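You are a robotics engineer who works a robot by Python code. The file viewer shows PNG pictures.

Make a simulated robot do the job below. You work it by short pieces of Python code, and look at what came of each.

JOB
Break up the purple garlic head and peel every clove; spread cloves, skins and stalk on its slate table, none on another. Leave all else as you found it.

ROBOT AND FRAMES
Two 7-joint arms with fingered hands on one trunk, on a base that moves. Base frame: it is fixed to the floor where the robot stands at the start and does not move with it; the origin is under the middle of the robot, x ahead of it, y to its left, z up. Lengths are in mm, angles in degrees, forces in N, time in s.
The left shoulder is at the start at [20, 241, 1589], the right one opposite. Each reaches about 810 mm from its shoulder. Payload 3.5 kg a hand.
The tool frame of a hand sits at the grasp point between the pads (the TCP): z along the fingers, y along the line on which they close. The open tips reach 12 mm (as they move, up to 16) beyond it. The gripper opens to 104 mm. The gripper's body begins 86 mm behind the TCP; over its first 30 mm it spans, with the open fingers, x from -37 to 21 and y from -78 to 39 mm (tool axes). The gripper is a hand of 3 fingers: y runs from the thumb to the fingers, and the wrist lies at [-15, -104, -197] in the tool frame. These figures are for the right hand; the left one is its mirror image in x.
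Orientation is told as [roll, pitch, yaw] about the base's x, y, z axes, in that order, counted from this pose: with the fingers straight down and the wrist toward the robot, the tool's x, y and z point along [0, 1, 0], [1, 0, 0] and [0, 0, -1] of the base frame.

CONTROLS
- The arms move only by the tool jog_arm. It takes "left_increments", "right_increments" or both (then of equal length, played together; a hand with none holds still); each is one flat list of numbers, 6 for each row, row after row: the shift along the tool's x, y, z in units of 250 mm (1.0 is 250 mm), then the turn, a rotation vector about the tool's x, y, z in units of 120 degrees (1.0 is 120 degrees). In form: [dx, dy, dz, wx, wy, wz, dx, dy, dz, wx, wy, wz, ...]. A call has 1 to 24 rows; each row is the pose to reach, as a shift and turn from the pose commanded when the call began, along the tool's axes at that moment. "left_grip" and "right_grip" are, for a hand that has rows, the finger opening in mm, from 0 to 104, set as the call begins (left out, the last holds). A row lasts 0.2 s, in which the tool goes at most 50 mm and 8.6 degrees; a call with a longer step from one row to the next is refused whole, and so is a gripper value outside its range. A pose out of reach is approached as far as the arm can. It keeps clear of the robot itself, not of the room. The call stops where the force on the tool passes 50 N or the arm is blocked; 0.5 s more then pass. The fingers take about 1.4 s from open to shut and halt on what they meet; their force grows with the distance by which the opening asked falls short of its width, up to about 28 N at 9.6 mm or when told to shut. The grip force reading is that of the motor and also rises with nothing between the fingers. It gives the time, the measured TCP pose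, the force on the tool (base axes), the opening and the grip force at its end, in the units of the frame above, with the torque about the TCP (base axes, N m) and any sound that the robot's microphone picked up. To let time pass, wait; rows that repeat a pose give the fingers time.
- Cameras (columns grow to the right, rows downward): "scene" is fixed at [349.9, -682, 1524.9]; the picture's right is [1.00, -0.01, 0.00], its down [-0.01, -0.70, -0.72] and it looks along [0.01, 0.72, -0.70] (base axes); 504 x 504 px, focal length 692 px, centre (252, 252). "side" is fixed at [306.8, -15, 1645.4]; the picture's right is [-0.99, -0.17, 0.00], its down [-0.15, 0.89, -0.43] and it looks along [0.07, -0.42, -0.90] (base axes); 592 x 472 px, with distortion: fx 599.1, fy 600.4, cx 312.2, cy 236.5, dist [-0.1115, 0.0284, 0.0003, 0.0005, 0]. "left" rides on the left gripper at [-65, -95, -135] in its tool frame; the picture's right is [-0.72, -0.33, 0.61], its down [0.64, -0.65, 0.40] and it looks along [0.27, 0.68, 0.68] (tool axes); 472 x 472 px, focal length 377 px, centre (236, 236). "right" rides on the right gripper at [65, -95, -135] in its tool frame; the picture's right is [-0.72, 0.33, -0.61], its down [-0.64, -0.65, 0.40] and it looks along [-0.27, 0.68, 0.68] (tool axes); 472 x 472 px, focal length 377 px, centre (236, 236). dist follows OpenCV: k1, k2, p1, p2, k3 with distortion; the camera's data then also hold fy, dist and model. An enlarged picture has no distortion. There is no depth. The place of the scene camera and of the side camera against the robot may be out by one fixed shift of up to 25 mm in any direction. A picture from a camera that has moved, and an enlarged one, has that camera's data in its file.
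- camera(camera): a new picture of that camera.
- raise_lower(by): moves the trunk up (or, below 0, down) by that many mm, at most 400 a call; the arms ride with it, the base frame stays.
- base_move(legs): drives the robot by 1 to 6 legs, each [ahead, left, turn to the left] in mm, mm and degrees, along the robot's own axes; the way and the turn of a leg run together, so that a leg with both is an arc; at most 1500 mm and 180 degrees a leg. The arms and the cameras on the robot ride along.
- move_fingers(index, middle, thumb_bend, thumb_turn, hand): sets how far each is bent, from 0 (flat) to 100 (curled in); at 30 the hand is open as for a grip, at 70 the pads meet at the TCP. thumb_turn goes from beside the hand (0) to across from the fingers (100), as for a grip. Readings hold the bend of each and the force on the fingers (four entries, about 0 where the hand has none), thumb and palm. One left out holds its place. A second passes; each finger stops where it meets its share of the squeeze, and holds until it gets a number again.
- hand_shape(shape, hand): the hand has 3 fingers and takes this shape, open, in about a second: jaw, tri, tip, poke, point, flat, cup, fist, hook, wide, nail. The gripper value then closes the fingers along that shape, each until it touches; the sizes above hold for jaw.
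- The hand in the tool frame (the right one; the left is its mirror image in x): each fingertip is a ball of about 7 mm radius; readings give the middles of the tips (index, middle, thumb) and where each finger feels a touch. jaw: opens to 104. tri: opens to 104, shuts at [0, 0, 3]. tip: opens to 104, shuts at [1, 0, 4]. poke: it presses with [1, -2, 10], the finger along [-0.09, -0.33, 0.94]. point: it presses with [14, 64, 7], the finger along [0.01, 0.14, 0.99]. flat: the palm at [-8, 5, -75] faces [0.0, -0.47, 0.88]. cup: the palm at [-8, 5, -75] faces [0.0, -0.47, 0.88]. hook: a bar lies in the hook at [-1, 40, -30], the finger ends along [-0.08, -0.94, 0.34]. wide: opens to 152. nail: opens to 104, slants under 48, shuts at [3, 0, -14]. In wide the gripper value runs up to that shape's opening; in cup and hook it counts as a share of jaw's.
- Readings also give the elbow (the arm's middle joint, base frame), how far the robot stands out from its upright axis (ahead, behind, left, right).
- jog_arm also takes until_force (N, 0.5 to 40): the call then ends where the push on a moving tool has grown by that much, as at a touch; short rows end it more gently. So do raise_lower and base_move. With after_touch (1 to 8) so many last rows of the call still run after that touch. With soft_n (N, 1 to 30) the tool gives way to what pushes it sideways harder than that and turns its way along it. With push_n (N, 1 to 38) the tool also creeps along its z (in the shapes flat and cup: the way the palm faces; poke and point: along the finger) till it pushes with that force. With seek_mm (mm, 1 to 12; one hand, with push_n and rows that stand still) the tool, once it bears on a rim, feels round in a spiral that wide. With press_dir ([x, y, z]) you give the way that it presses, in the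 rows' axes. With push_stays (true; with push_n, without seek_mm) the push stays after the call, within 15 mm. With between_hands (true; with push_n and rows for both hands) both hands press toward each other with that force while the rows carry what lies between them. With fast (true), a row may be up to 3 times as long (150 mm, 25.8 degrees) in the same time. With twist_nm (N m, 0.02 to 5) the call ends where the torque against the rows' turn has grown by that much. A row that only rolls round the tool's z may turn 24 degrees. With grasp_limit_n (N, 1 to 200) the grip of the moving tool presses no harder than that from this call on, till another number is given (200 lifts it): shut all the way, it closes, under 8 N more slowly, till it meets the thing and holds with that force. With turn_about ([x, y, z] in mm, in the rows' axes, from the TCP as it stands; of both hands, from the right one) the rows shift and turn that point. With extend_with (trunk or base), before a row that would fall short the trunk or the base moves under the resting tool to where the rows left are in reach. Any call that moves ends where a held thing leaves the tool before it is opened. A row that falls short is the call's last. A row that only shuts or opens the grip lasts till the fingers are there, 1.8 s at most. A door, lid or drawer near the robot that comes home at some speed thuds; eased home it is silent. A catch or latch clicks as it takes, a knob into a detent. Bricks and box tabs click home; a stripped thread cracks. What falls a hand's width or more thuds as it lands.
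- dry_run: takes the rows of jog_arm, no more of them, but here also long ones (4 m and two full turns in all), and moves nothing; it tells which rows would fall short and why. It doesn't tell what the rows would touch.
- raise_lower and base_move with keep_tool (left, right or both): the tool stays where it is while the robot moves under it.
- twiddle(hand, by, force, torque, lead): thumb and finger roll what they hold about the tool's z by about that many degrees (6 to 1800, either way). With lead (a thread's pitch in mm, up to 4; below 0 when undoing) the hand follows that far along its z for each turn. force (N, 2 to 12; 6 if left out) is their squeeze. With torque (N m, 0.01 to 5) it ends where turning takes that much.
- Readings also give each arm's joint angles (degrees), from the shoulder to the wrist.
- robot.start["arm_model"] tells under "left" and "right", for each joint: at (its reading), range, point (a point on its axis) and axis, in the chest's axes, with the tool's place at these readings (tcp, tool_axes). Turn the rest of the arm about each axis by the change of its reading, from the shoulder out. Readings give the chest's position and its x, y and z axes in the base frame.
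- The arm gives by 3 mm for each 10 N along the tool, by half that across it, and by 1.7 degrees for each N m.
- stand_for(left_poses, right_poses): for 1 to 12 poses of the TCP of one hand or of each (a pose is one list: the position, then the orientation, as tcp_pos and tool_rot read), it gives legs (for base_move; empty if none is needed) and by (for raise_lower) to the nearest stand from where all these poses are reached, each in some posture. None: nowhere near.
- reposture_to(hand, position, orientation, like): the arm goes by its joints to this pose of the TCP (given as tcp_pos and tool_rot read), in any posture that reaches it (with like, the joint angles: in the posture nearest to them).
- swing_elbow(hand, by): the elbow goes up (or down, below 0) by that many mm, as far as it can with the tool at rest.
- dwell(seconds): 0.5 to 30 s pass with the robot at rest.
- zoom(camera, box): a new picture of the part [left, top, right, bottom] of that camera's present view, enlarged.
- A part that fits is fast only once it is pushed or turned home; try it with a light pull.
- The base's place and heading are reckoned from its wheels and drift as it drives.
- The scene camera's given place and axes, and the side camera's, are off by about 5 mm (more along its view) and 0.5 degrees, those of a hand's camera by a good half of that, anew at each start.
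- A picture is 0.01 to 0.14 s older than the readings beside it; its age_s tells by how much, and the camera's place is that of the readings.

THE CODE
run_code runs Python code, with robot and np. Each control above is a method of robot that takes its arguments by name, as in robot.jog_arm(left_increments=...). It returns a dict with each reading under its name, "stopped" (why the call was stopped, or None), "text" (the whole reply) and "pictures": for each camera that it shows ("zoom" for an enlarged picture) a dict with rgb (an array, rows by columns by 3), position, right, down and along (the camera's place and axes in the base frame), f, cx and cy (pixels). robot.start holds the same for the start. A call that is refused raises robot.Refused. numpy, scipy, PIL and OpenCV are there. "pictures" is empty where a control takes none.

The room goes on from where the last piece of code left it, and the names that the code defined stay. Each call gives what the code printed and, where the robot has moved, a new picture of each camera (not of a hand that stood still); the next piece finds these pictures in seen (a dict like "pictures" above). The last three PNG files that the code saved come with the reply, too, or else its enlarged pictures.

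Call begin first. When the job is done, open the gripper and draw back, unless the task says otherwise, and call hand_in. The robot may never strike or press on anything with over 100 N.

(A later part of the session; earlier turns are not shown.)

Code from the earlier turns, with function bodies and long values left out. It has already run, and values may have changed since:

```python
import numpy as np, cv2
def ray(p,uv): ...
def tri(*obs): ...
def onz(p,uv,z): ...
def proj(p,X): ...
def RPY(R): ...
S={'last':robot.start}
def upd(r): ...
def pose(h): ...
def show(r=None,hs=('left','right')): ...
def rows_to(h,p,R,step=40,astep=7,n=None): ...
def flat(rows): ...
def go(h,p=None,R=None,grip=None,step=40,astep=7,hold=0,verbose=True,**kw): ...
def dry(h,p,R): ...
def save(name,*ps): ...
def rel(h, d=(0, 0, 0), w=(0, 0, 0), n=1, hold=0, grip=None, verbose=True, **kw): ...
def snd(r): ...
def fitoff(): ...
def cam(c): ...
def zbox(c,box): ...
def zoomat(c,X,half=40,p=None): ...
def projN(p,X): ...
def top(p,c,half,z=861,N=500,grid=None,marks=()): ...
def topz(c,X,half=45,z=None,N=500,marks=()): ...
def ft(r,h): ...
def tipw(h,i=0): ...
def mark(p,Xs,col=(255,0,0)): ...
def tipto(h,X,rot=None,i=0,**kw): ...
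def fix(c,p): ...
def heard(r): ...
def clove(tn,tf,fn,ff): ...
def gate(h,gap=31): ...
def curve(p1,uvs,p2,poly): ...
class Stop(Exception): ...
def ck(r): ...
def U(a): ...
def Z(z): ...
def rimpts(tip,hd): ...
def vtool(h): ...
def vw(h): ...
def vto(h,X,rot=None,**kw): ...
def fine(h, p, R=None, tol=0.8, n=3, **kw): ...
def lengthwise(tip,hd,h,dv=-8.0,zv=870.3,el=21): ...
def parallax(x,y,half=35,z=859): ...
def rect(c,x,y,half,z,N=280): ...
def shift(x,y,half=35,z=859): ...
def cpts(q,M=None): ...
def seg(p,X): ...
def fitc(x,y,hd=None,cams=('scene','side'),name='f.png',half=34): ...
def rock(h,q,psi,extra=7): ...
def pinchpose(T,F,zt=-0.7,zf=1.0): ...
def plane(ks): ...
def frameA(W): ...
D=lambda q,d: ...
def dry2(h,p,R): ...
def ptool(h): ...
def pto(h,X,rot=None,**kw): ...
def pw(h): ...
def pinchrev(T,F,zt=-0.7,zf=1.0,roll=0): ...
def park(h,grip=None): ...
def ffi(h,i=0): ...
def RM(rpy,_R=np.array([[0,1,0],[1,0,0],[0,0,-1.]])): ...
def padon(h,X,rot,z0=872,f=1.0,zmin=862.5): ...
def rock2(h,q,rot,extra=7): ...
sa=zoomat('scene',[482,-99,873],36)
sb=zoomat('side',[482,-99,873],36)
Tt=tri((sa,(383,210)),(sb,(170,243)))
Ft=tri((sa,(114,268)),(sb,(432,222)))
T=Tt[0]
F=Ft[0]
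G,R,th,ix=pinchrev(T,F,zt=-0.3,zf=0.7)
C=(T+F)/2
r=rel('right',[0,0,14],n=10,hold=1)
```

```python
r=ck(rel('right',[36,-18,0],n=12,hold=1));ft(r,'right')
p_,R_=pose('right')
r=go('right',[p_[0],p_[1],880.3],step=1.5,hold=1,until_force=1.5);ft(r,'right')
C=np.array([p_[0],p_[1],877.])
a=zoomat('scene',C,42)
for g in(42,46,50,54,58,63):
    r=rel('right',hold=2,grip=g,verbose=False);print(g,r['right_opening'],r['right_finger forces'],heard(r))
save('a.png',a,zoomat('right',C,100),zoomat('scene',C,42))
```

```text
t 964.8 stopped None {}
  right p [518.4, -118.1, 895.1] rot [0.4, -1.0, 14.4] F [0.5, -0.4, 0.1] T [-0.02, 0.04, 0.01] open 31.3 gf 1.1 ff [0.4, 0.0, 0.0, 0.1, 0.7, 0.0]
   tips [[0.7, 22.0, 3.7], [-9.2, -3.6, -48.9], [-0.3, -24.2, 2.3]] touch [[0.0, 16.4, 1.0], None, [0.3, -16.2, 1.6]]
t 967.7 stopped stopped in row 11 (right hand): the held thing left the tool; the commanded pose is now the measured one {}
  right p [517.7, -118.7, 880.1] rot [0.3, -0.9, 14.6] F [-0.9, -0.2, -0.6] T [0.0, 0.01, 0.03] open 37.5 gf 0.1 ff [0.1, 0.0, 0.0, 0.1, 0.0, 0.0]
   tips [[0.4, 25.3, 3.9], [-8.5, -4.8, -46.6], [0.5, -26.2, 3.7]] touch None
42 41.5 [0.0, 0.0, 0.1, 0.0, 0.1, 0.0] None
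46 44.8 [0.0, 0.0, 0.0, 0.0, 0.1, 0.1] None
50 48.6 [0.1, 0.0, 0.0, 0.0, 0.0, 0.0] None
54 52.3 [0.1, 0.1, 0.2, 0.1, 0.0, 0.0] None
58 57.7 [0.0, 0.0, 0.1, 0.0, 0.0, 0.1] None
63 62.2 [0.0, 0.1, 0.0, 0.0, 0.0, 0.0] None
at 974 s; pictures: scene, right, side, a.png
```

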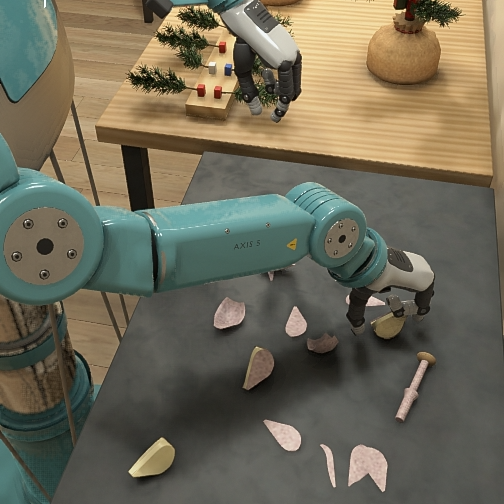

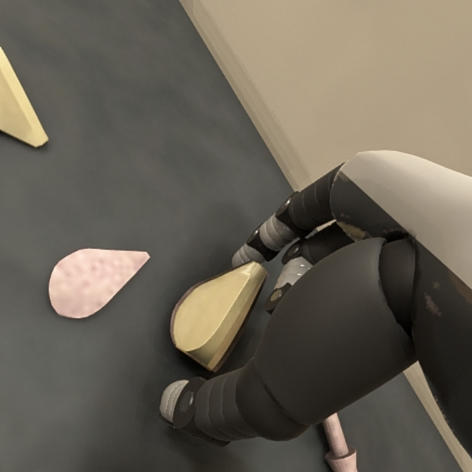

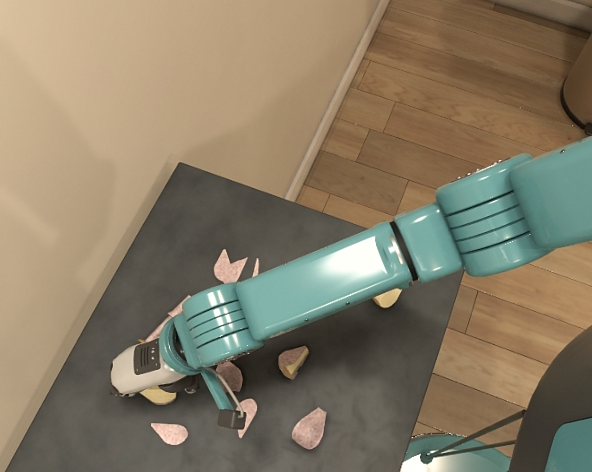

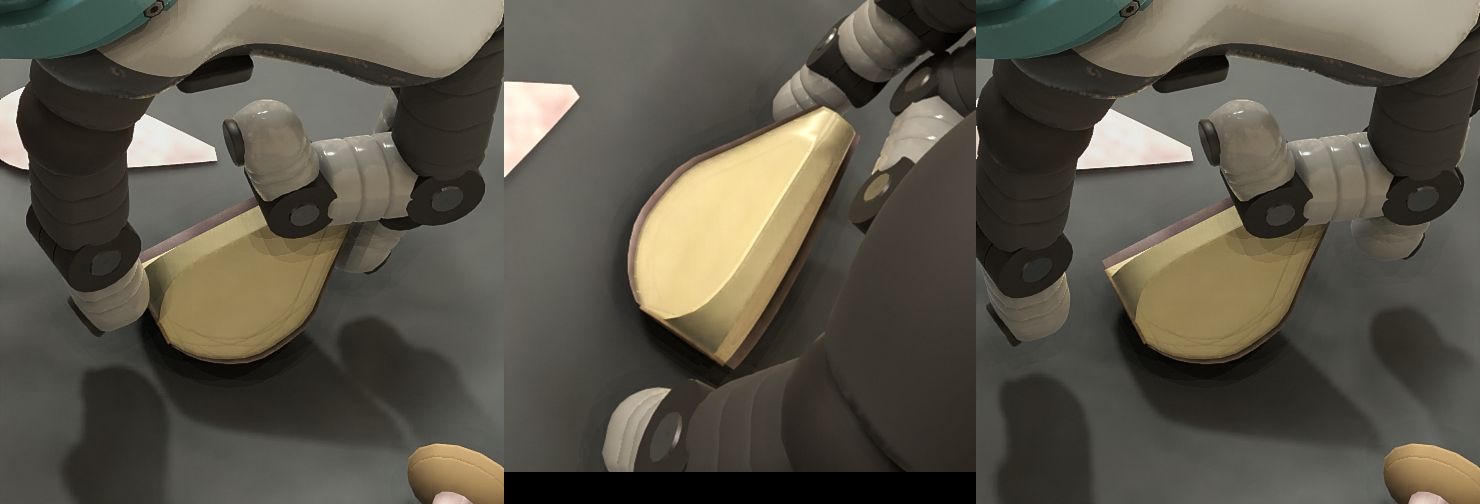

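```python
rel('right',hold=3,grip=78,verbose=False)
ck(rel('right',[0,0,60],n=8,verbose=False))
park('right')
q,T,F=fitc(515,-118,15)
print(S['last']['right_joint angles'])
```

```text
pivot 528.4 -114.2 hd 16.0 pitch 63.3 dz 0.2 rms 0.39 tip [ 537.5 -111.5  895. ] foot [ 499.4 -122.5  866.2]
[-53.5, 65.6, 25.7, 128.9, 43.9, -40.8, 24.5]
at 979 s; pictures: scene, right, side, f.png
```

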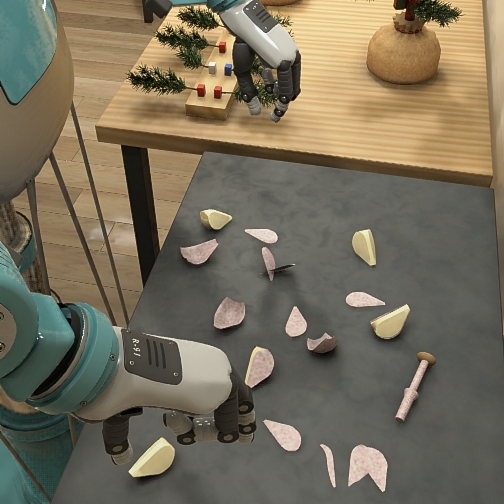

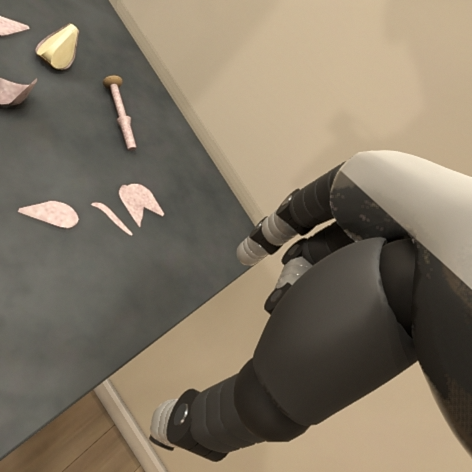

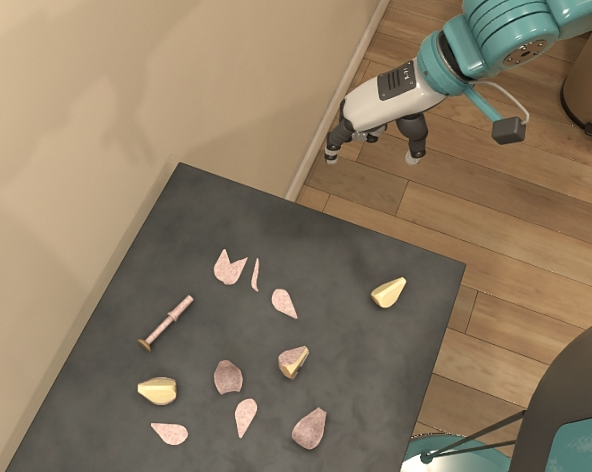

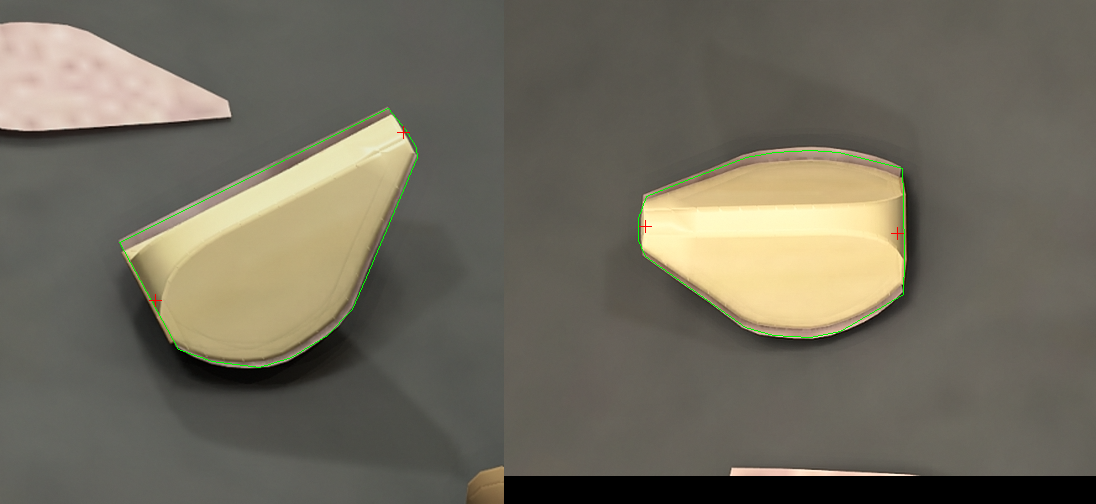

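```python
hd=q[2];E=np.array([q[0],q[1],859.])-U(hd)*9.5+[2.3,0,0]
rot=[0,0,hd]
rel('right',hold=6,grip=13,grasp_limit_n=200,verbose=False)
def arc(a,r): return E+U(hd)*r*np.sin(np.radians(a))+Z(r*np.cos(np.radians(a)))
ck(go('right',[430,-230,1010],rot,verbose=False))
ck(tipto('right',arc(8,41)+Z(45),rot,verbose=False))
ck(tipto('right',arc(8,41)+Z(5),rot,step=8,hold=1,until_force=2,verbose=False))
e=arc(8,41)+Z(5)-tipw('right',0);print(e);ck(rel('right',e,hold=1,verbose=False))
C=E+Z(20)
save('a.png',zoomat('right',C,100),zoomat('scene',C,42),zoomat('left',C,55));ft(S['last'],'right')
```

```text
[-0.2 -2.1 -0.6]
   tips [[1.6, 13.0, 4.1], [-8.5, -4.8, -46.6], [0.8, -14.2, 3.0]] touch None
at 988 s; pictures: scene, right, side, a.png
```

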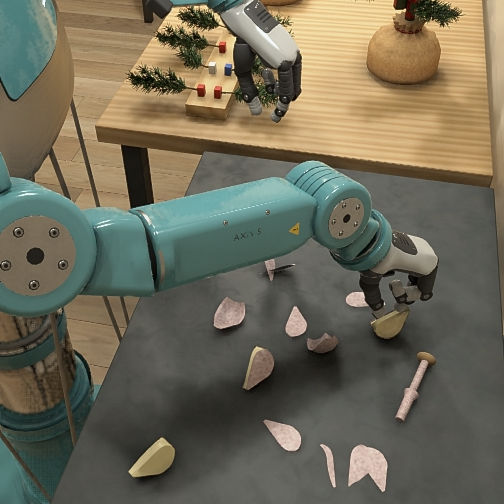

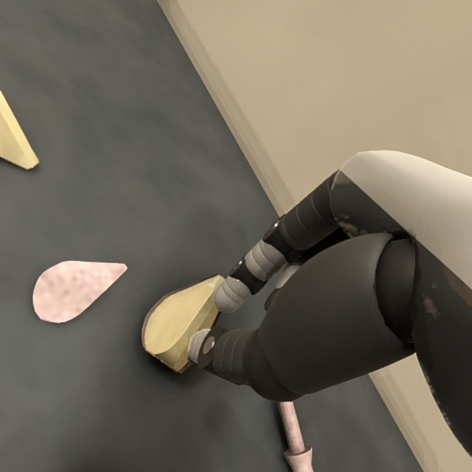

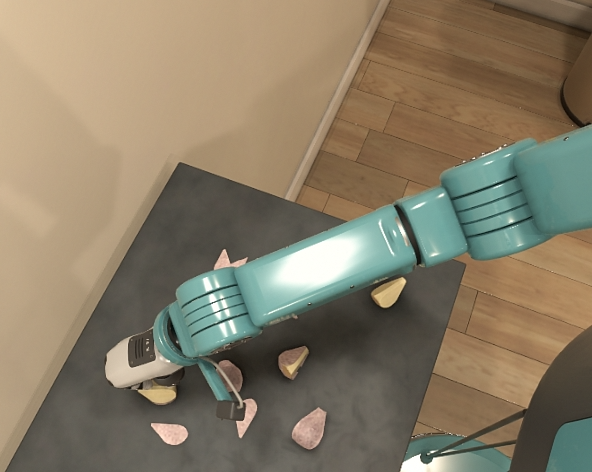

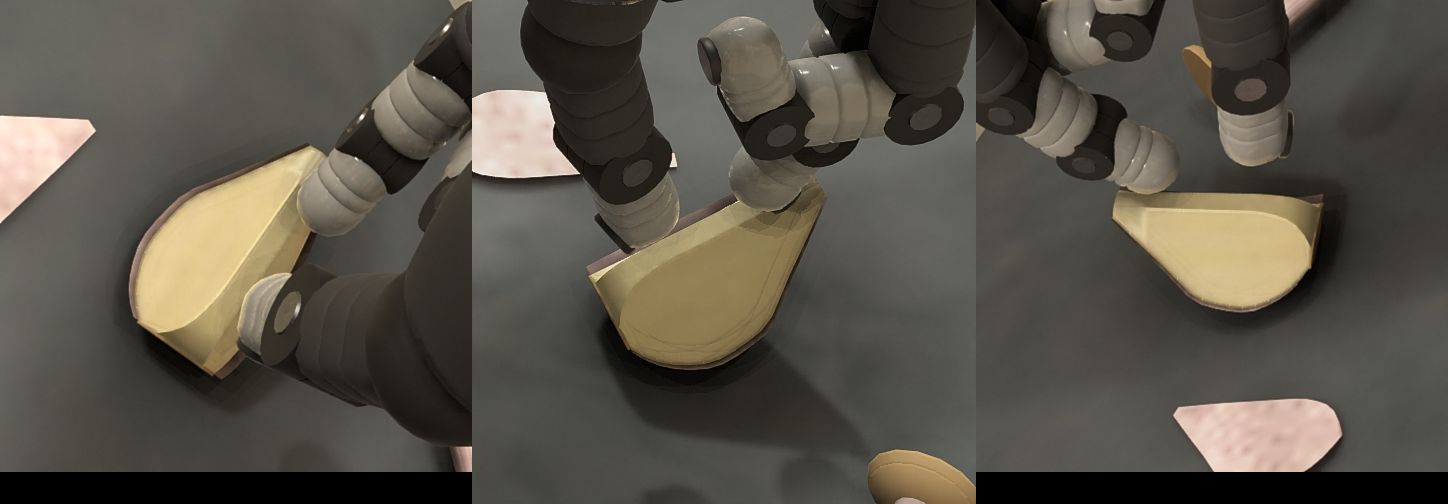

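```python
sa=zoomat('scene',C,42);sr=zoomat('right',C,100);sl=zoomat('left',C,55)
print('rep',tipw('right',0),tipw('right',2))
print('ball sr',tri((sa,(289,181)),(sr,(333,203))),'sl',tri((sa,(289,181)),(sl,(174,162))))
# ridge foot end (flesh) and near foot corner
print('corner+y',tri((sa,(118,273)),(sr,(140,322))),tri((sa,(118,273)),(sl,(334,268))))
print('corner-y',tri((sa,(152,345)),(sr,(212,373))),tri((sa,(152,345)),(sl,(345,200))))
save('a.png',mark(sa,[tipw('right',0),tipw('right',2),T,F]),mark(sr,[tipw('right',0),tipw('right',2),T,F]),mark(sl,[tipw('right',0),tipw('right',2),T,F]))
print(T,F)
```

```text
rep [ 527.9 -116.5  903.9] [ 501.9 -124.7  905. ]
ball sr (array([ 524.3, -120.8,  906.5]), array([1.5, 1.5])) sl (array([ 525.2, -119.3,  905.3]), array([2.1, 2.1]))
corner+y (array([ 494.6, -116.1,  872.1]), array([0.4, 0.4])) (array([ 495.3, -114.6,  870.7]), array([0.8, 0.8]))
corner-y (array([ 499.4, -134.7,  872.3]), array([0.9, 0.9])) (array([ 500.1, -133.7,  871.7]), array([1.6, 1.6]))
[ 537.5 -111.5  895. ] [ 499.4 -122.5  866.2]
at 988 s; pictures: a.png
```

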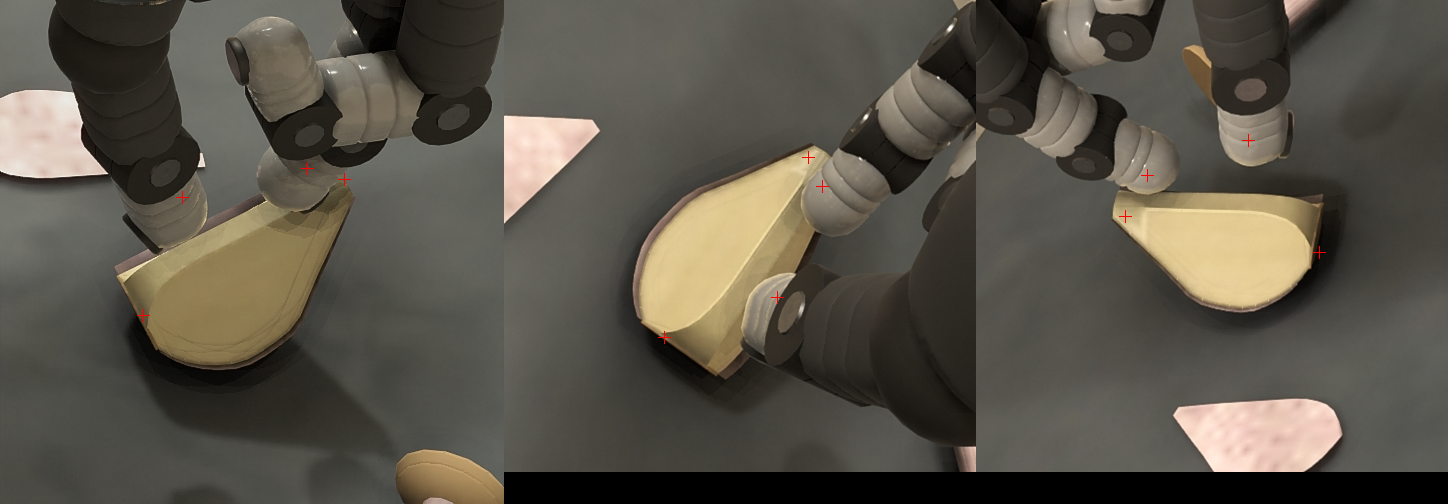

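```python
HO=np.array([3.6,2.0,0.])  # add to camera-frame targets for the right hand here
E=np.array([q[0],q[1],859.])-U(hd)*9.5+HO
def path(h,pts,i=0,hold=1,**kw):
    p_,R_=pose(h);t0=tipw(h,i)
    rows=[list(np.r_[R_.T@(np.array(x)-t0)/250,0,0,0]) for x in pts];rows+=[rows[-1]]*hold
    r=upd(robot.jog_arm(**{h+'_increments':flat(rows)},**kw));show(r,h);ft(r,h);print('  tip',tipw(h,i));return r
path('right',[arc(8,44)])
r=path('right',[arc(8,42),arc(9,41),arc(11,40),arc(14,39.8),arc(17,39.7),arc(20,39.6),arc(23,39.5)],until_force=2)
a=zoomat('scene',C,42)
r=path('right',[arc(a_,39.5) for a_ in(25,27,29,31,33,35,37,39)],until_force=2)
save('a.png',a,zoomat('scene',C,42),zoomat('right',C,100))
```

```text
t 988.8 stopped None {}
  right p [516.0, -118.3, 907.1] rot [0.1, -0.2, 15.9] F [0.2, 0.8, -0.3] T [0.02, 0.02, -0.03] open 11.2 gf 0.2 ff [0.0, 0.0, 0.0, 0.0, 0.0, 0.0]
   tips [[1.6, 13.0, 4.1], [-8.5, -4.8, -46.6], [0.8, -14.2, 3.0]] touch None
  tip [ 528.1 -113.2  903. ]
t 990.3 stopped stopped in row 5 (right hand): the force on the tool changed by as much as was asked; the commanded pose now lies on the row's line, as far along as the tool got {'heard': 'snap'}
  right p [520.4, -116.9, 902.4] rot [0.2, -0.3, 15.9] F [-1.5, 0.0, 2.6] T [0.02, -0.01, 0.02] open 10.2 gf 0.1 ff [2.0, 0.2, 0.0, 0.1, 0.0, 0.0]
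   tips [[-0.1, 12.9, 3.8], [-8.5, -4.8, -46.6], [0.8, -14.2, 3.0]] touch [[3.2, 14.6, 11.7], None, None]
  tip [ 532.8 -113.4  898.7]
t 991.2 stopped stopped in row 1 (right hand): the force on the tool changed by as much as was asked; the commanded pose now lies on the row's line, as far along as the tool got {}
  right p [520.1, -117.3, 902.4] rot [0.2, -0.3, 15.9] F [-0.4, 0.3, 2.8] T [-0.02, -0.06, -0.03] open 11.5 gf 0.0 ff [2.6, 0.0, 0.1, 0.1, 0.0, 0.0]
   tips [[0.0, 13.6, 2.7], [-8.5, -4.8, -46.6], [0.8, -14.2, 3.0]] touch [[3.3, 16.2, 11.4], None, None]
  tip [ 533.2 -113.6  899.8]
at 991 s; pictures: scene, right, side, a.png
```

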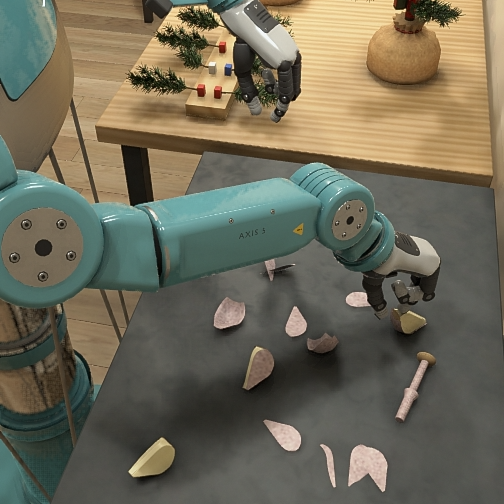

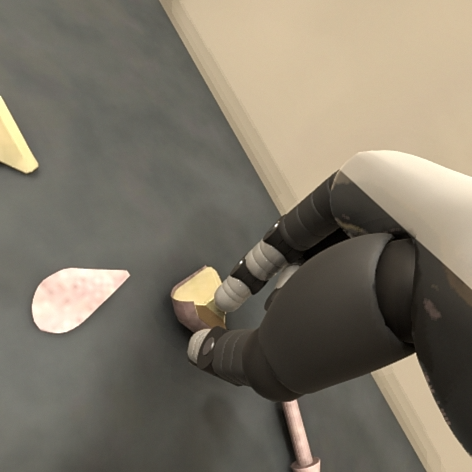

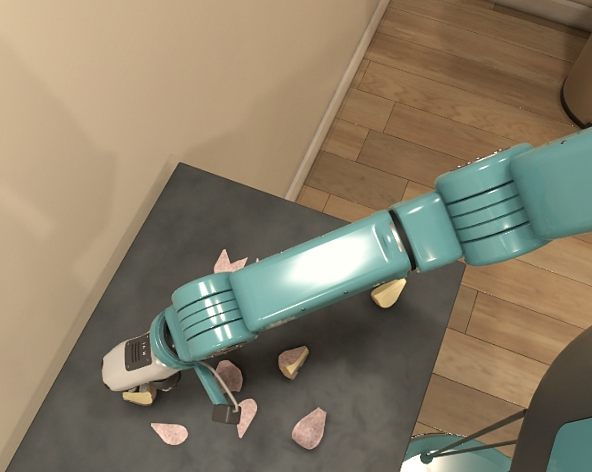

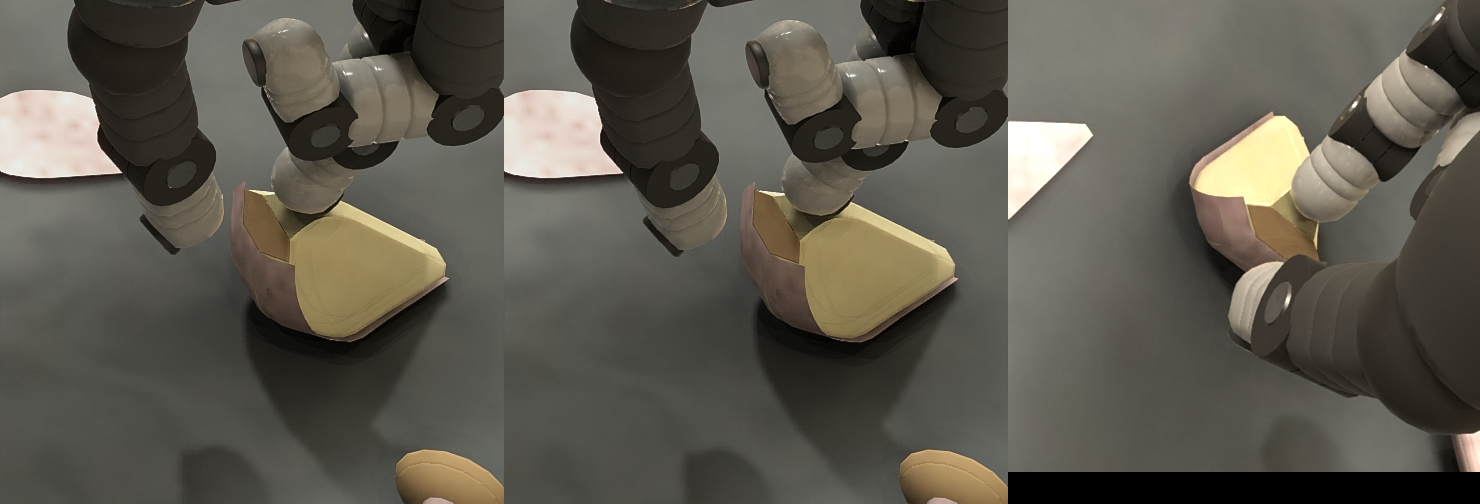

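```python
t0=tipw('right',0)
def arc2(a): return t0-U(hd)*30*np.sin(np.radians(a))+Z(30*(np.cos(np.radians(a))-1)-0.6)
r=path('right',[arc2(a_) for a_ in(2,4,6,8,10,12,14,16)])
a=zoomat('scene',C,42)
r=path('right',[arc2(a_) for a_ in(18,20,22,24,26,28,30)])
save('a.png',a,zoomat('scene',C,42),zoomat('right',C,100))
```

```text
t 993.2 stopped None {}
  right p [512.1, -119.2, 901.3] rot [0.0, -0.5, 15.8] F [-0.3, 0.0, 2.6] T [0.04, -0.05, 0.01] open 12.5 gf 0.0 ff [3.1, 0.1, 0.0, 0.0, 0.0, 0.0]
   tips [[0.1, 13.4, 4.8], [-8.5, -4.8, -46.6], [0.8, -14.2, 3.0]] touch [[3.1, 14.3, 11.7], None, None]
  tip [ 525.  -115.4  896.6]
t 994.8 stopped None {}
  right p [505.9, -121.4, 899.3] rot [0.0, -0.1, 15.9] F [0.4, 1.5, -0.2] T [0.02, -0.02, -0.03] open 10.3 gf 0.1 ff [0.0, 0.0, 0.0, 0.0, 0.0, 0.0]
   tips [[0.4, 13.8, 4.5], [-8.5, -4.8, -46.6], [0.8, -14.2, 3.0]] touch None
  tip [ 519.1 -117.2  894.8]
at 995 s; pictures: scene, right, side, a.png
```

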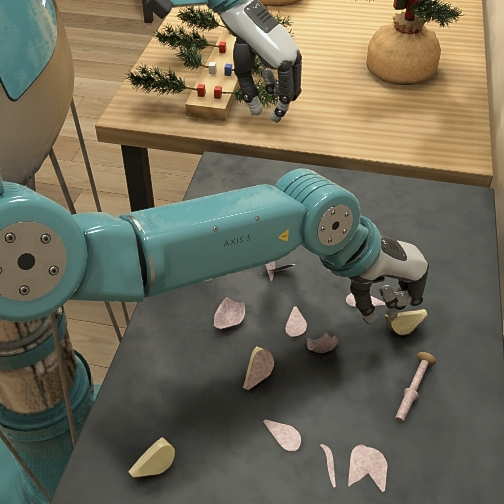

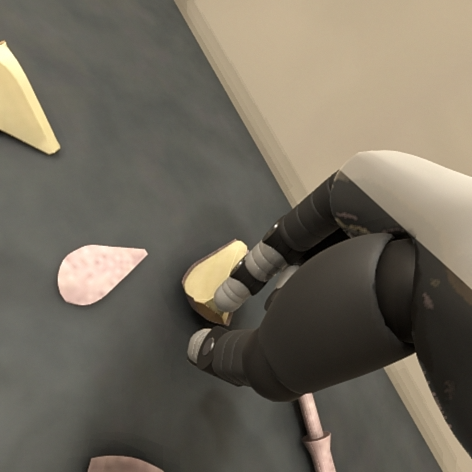

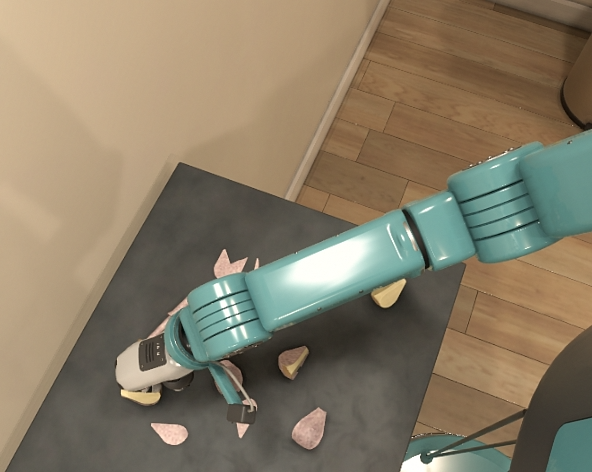

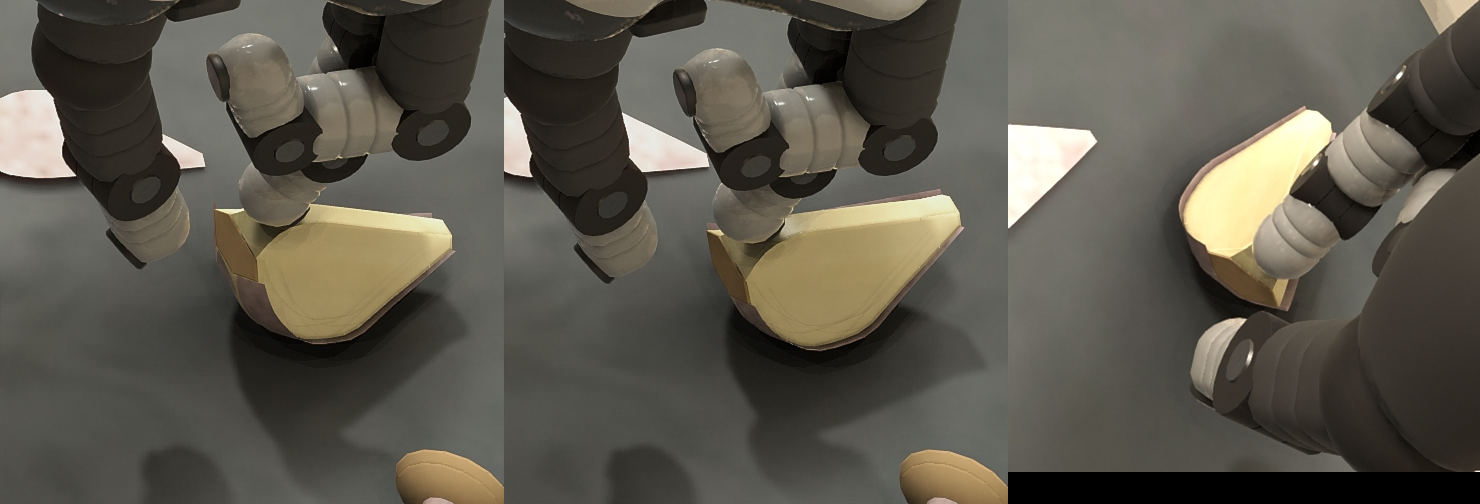

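```python
ck(rel('right',[0,0,50],n=8,verbose=False))
park('right',grip=64)
q,T,F=fitc(538,-112,16,hd if False else ('scene','side'))
G,R,th,ix=pinchrev(T,F,zt=0.3,zf=1.0);G=G+HO;print(G,th,ix)
ck(go('right',[430,-250,1020],R,verbose=False))
ck(go('right',G+Z(60),R,verbose=False))
ck(go('right',G+Z(18),R,step=8,hold=1,until_force=3,verbose=False));fine('right',G+Z(18))
ck(go('right',G,R,step=3,hold=1,until_force=2));r=fine('right',G,tol=0.8);ft(r,'right');print(tipw('right',0),tipw('right',2))
C=(T+F)/2
sa=zoomat('scene',C,42);sr=zoomat('right',C,100);sl=zoomat('left',C,50)
save('a.png',mark(sa,[th,ix,T,F]),sr,sl)
```

```text
pivot 540.6 -111.7 hd 16.7 pitch 29.9 dz -0.0 rms 0.58 tip [ 562.8 -105.1  877.6] foot [ 515.9 -119.1  875.4]
[ 542.  -110.4  880.7] [ 508.3 -121.4  876. ] [ 569.  -103.2  878.2]
t 1005.9 stopped None {}
  right p [542.4, -110.1, 898.8] rot [0.0, -3.0, 17.0] F [0.2, -1.4, 0.0] T [0.0, -0.02, 0.02] open 62.6 gf 0.1 ff [0.0, 0.0, 0.0, 0.0, 0.0, 0.0]
t 1007.7 stopped None {}
  right p [541.1, -113.7, 880.3] rot [0.0, -3.0, 17.0] F [-1.4, -0.2, 0.3] T [0.0, 0.01, 0.0] open 62.6 gf 0.1 ff [0.0, 0.0, 0.0, 0.0, 0.0, 0.0]
t 1009.0 stopped None {}
  right p [541.4, -110.3, 880.3] rot [-0.1, -3.1, 17.0] F [-0.9, 0.6, 0.4] T [0.01, 0.0, -0.01] open 62.6 gf 0.0 ff [0.1, 0.0, 0.0, 0.0, 0.0, 0.0]
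   tips [[0.2, 39.0, 5.1], [-8.5, -4.8, -46.6], [0.3, -40.3, 3.5]] touch None
[578.8 -98.7 877.3] [ 503.  -121.7  874.6]
at 1009 s; pictures: scene, right, side, f.png, a.png
```

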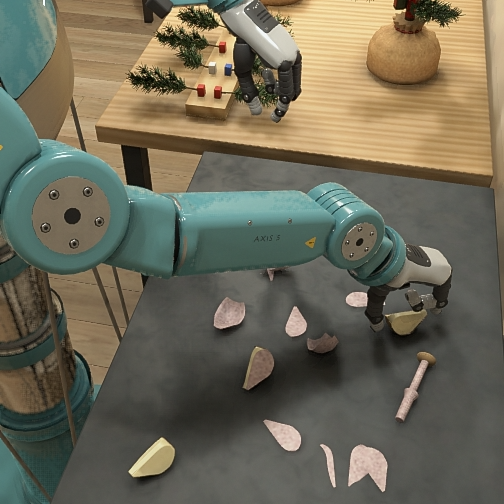

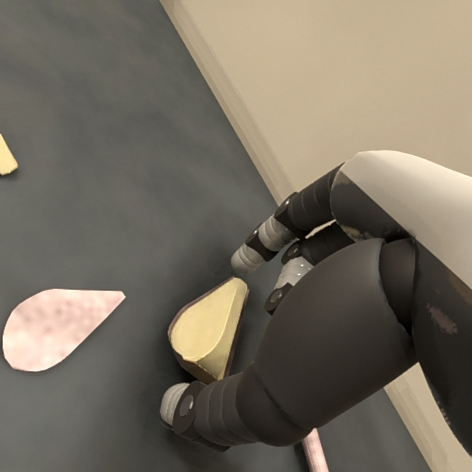

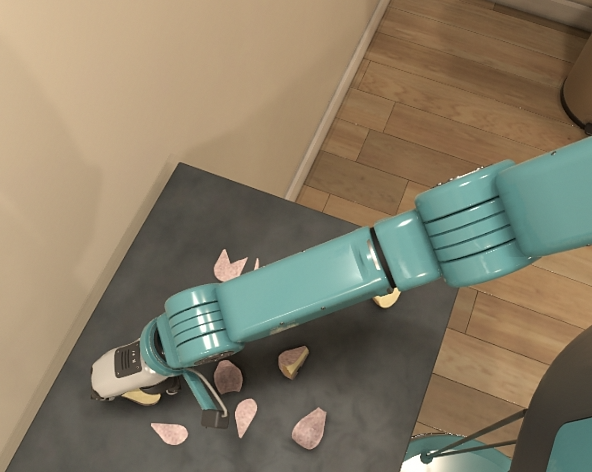

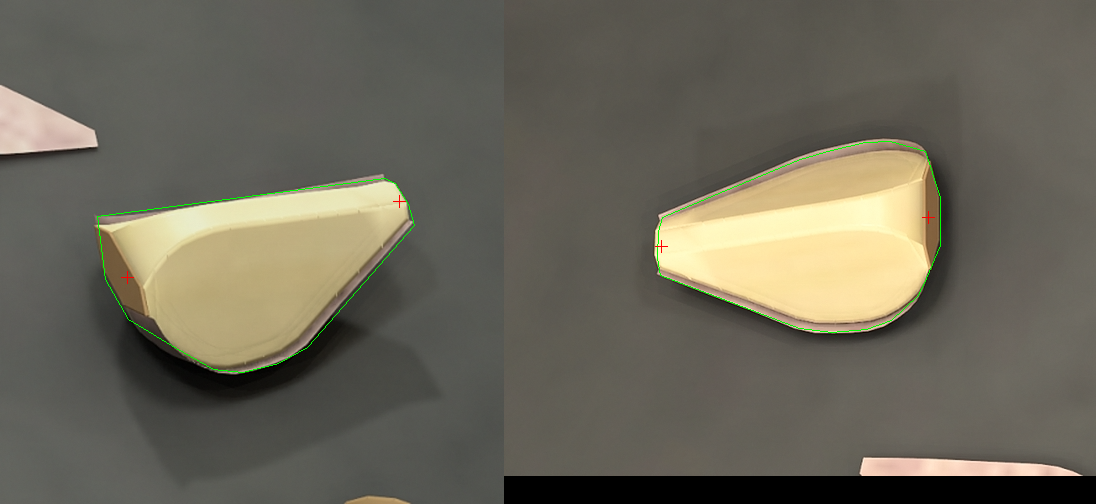

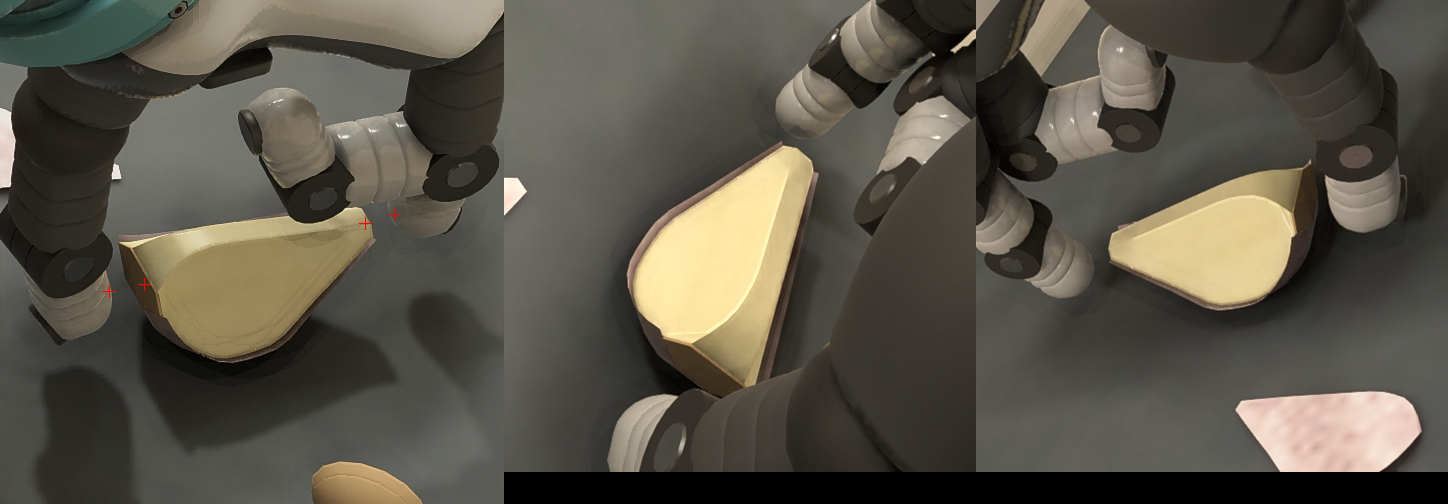

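```python
r=rel('right',[0.6,-1.2,1.8],hold=2);print(tipw('right',0),tipw('right',2))
r=rel('right',hold=3,grip=54,grasp_limit_n=4);ft(r,'right')
a=zoomat('scene',C,42);b=zoomat('left',C,50)
save('a.png',a,b,zoomat('right',C,100))
```

```text
t 1009.7 stopped None {}
  right p [542.8, -112.8, 880.5] rot [0.0, -3.0, 16.9] F [-0.2, 0.2, 0.0] T [-0.02, -0.01, 0.01] open 62.6 gf 0.0 ff [0.1, 0.1, 0.1, 0.0, 0.0, 0.0]
[ 580.3 -101.2  877.4] [ 504.4 -124.2  874.9]
t 1011.1 stopped None {}
  right p [542.8, -112.6, 880.5] rot [0.0, -3.0, 16.9] F [-0.3, 0.4, 0.8] T [-0.02, -0.01, -0.01] open 54.6 gf 0.0 ff [0.0, 0.1, 0.0, 0.0, 0.0, 0.0]
   tips [[-0.3, 34.6, 4.1], [-8.5, -4.8, -46.6], [0.5, -35.0, 3.3]] touch None
at 1011 s; pictures: scene, right, side, a.png
```

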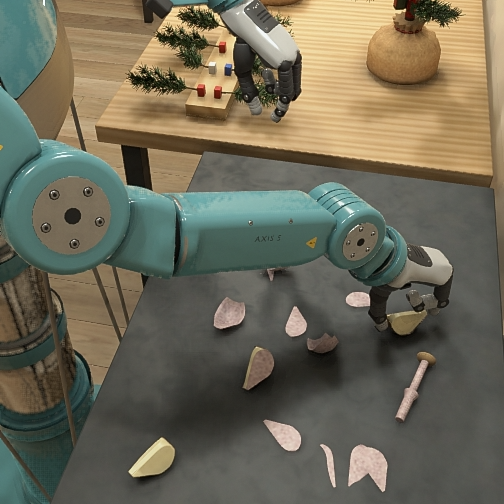

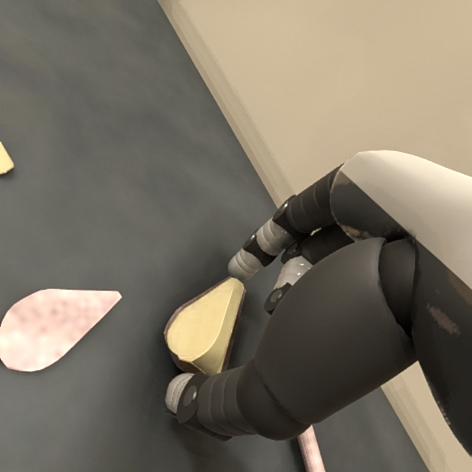

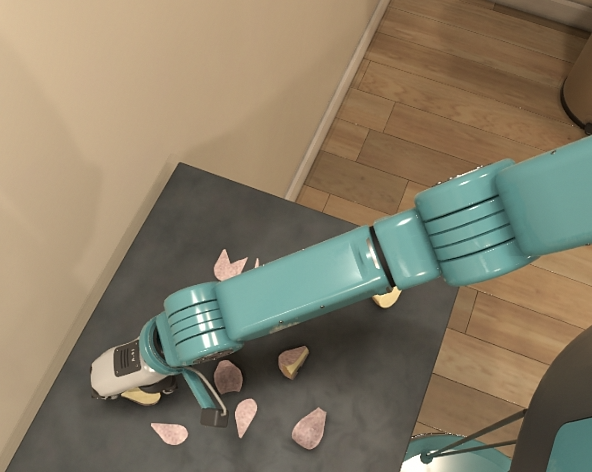

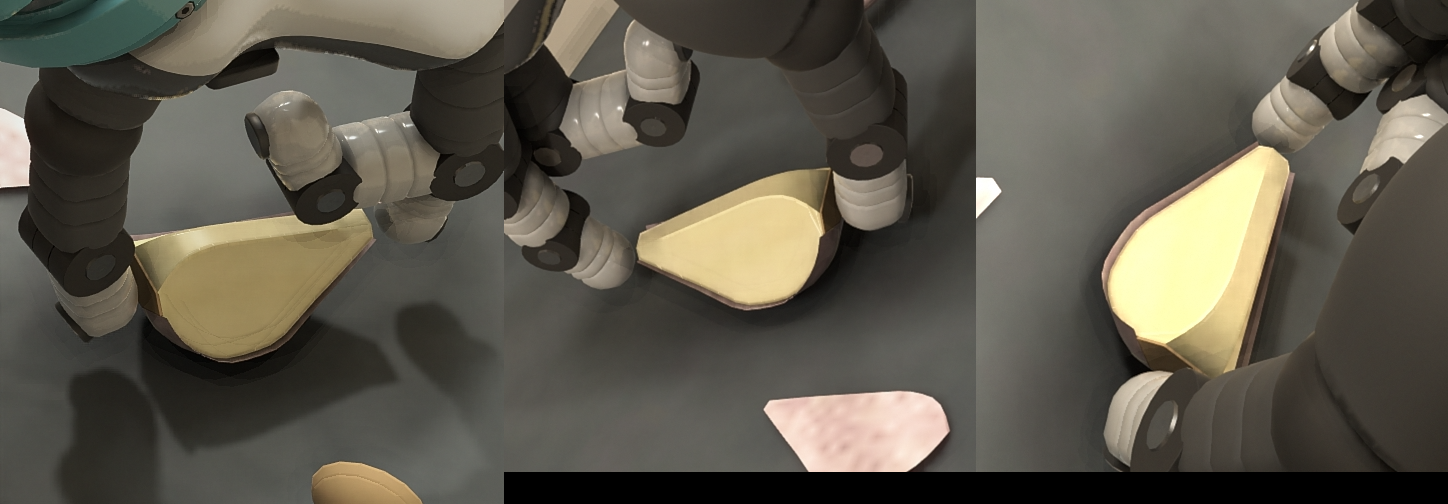

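```python
r=rel('right',[0,0,2.0],hold=2);print(tipw('right',0),tipw('right',2))
a=zoomat('scene',C,42);b=zoomat('left',C,50)
save('a.png',a,b,zoomat('right',C,100))
```

```text
t 1011.8 stopped None {}
  right p [542.0, -112.6, 882.3] rot [0.0, -3.0, 16.4] F [-0.2, -0.3, -0.5] T [0.02, -0.01, -0.02] open 54.6 gf 0.0 ff [0.1, 0.0, 0.0, 0.1, 0.0, 0.1]
[ 575.4 -103.1  880. ] [ 508.5 -121.9  877.2]
at 1012 s; pictures: scene, side, a.png
```

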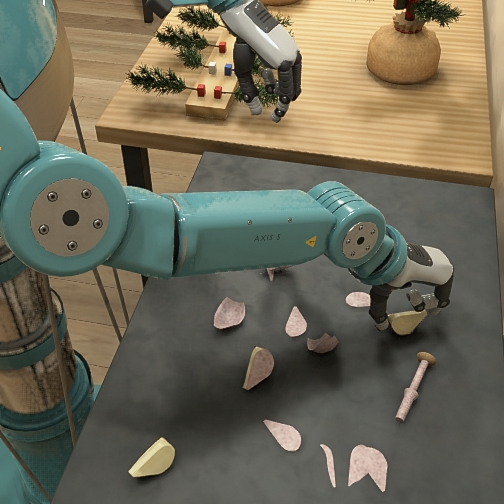

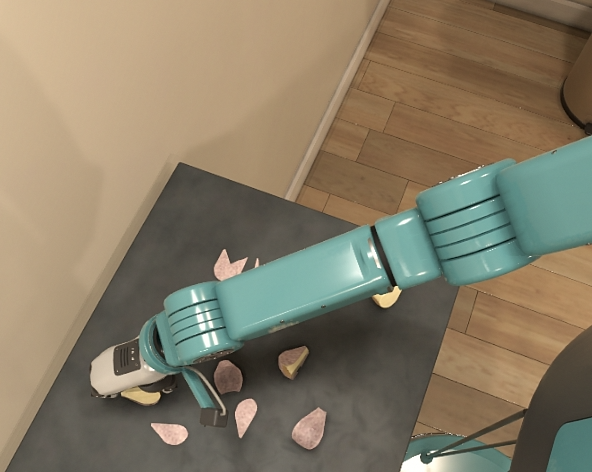

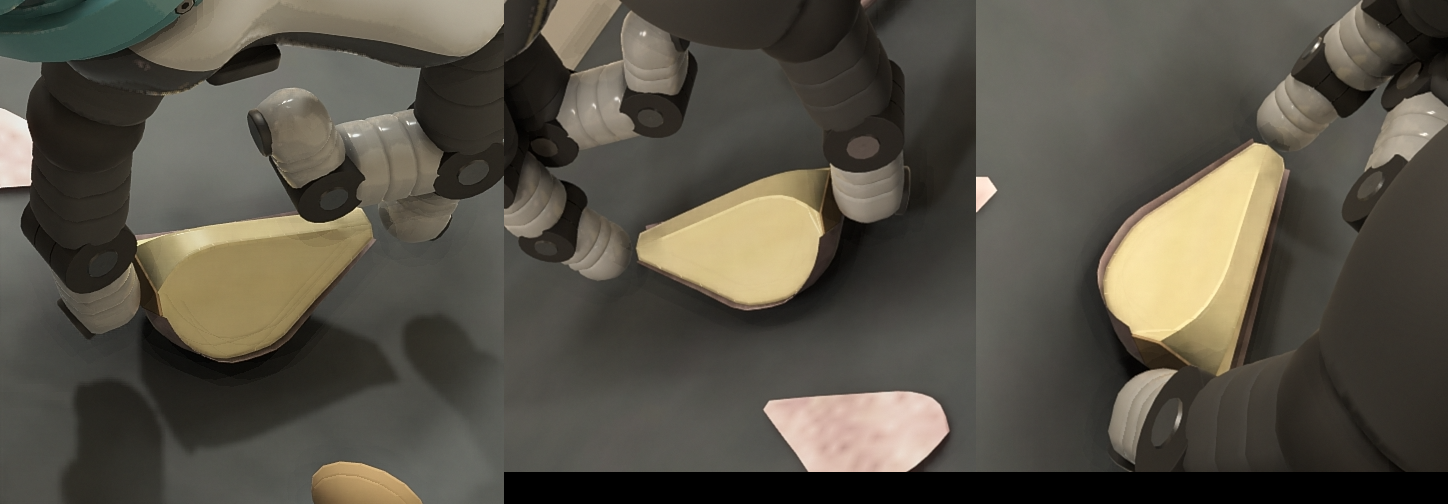

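```python
r=rel('right',hold=5,grip=41,grasp_limit_n=3);ft(r,'right')
save('a.png',zoomat('scene',C,42),zoomat('left',C,50),zoomat('right',C,100))
```

```text
t 1013.6 stopped None {}
  right p [541.9, -112.4, 882.2] rot [0.1, -3.0, 16.4] F [0.9, -0.6, -0.1] T [0.02, 0.02, -0.02] open 45.3 gf 3.6 ff [2.7, 0.0, 0.0, 0.0, 2.7, 0.1]
   tips [[-0.2, 30.2, 4.4], [-9.3, -5.0, -51.9], [0.1, -31.6, 3.6]] touch [[-1.3, 23.0, 3.2], None, [-0.3, -26.3, 3.4]]
at 1014 s; pictures: scene, right, side, a.png
```

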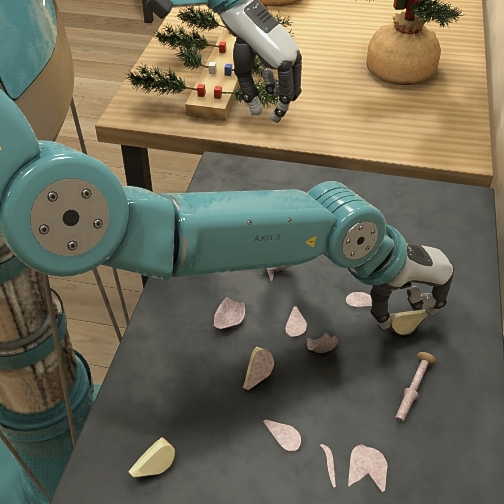

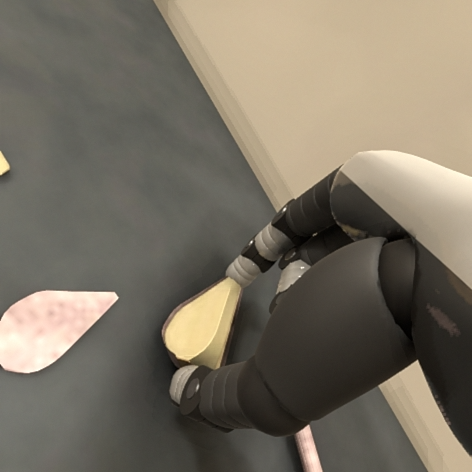

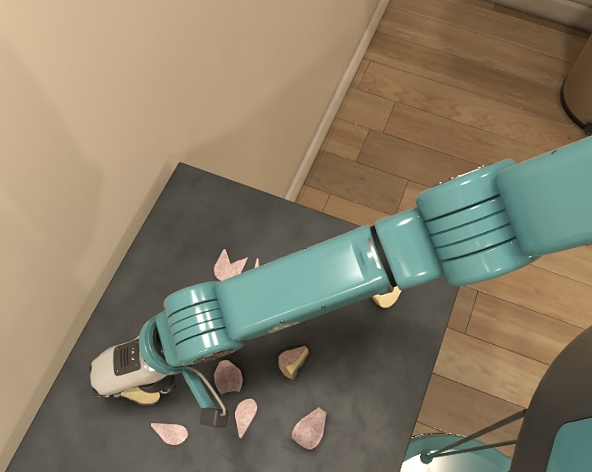

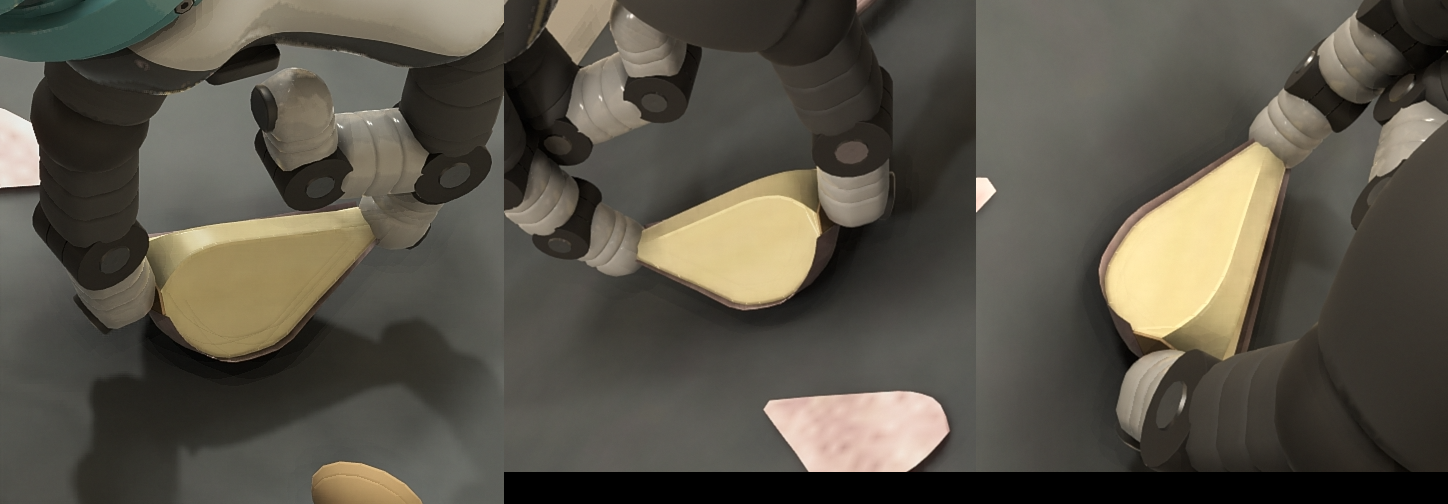

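```python
r=rel('right',[0,0,8],n=8);ft(r,'right')
a=zoomat('scene',C+Z(5),42)
r=rel('right',[0,0,22],n=8,hold=1);ft(r,'right')
save('a.png',a,zoomat('scene',C+Z(12),48),zoomat('left',C+Z(12),55))
```

```text
t 1015.4 stopped None {}
  right p [542.8, -113.0, 891.2] rot [0.1, -3.0, 16.4] F [0.0, -1.0, -0.2] T [-0.02, -0.03, 0.04] open 45.3 gf 3.0 ff [2.7, 0.1, 0.1, 0.0, 2.6, 0.0]
   tips [[-0.2, 30.2, 4.4], [-9.3, -5.0, -51.9], [0.1, -31.6, 3.6]] touch [[-0.1, 24.0, 2.7], None, [0.5, -26.0, 4.0]]
t 1017.3 stopped None {}
  right p [541.5, -112.6, 913.2] rot [0.1, -3.0, 16.4] F [-0.5, -0.1, 0.1] T [-0.02, 0.01, 0.02] open 45.3 gf 3.4 ff [2.7, 0.1, 0.0, 0.1, 2.6, 0.0]
   tips [[-0.2, 30.2, 4.4], [-9.3, -5.0, -51.9], [0.1, -31.6, 3.6]] touch [[0.0, 23.8, 2.9], None, [-0.6, -26.2, 4.3]]
at 1017 s; pictures: scene, right, side, a.png
```

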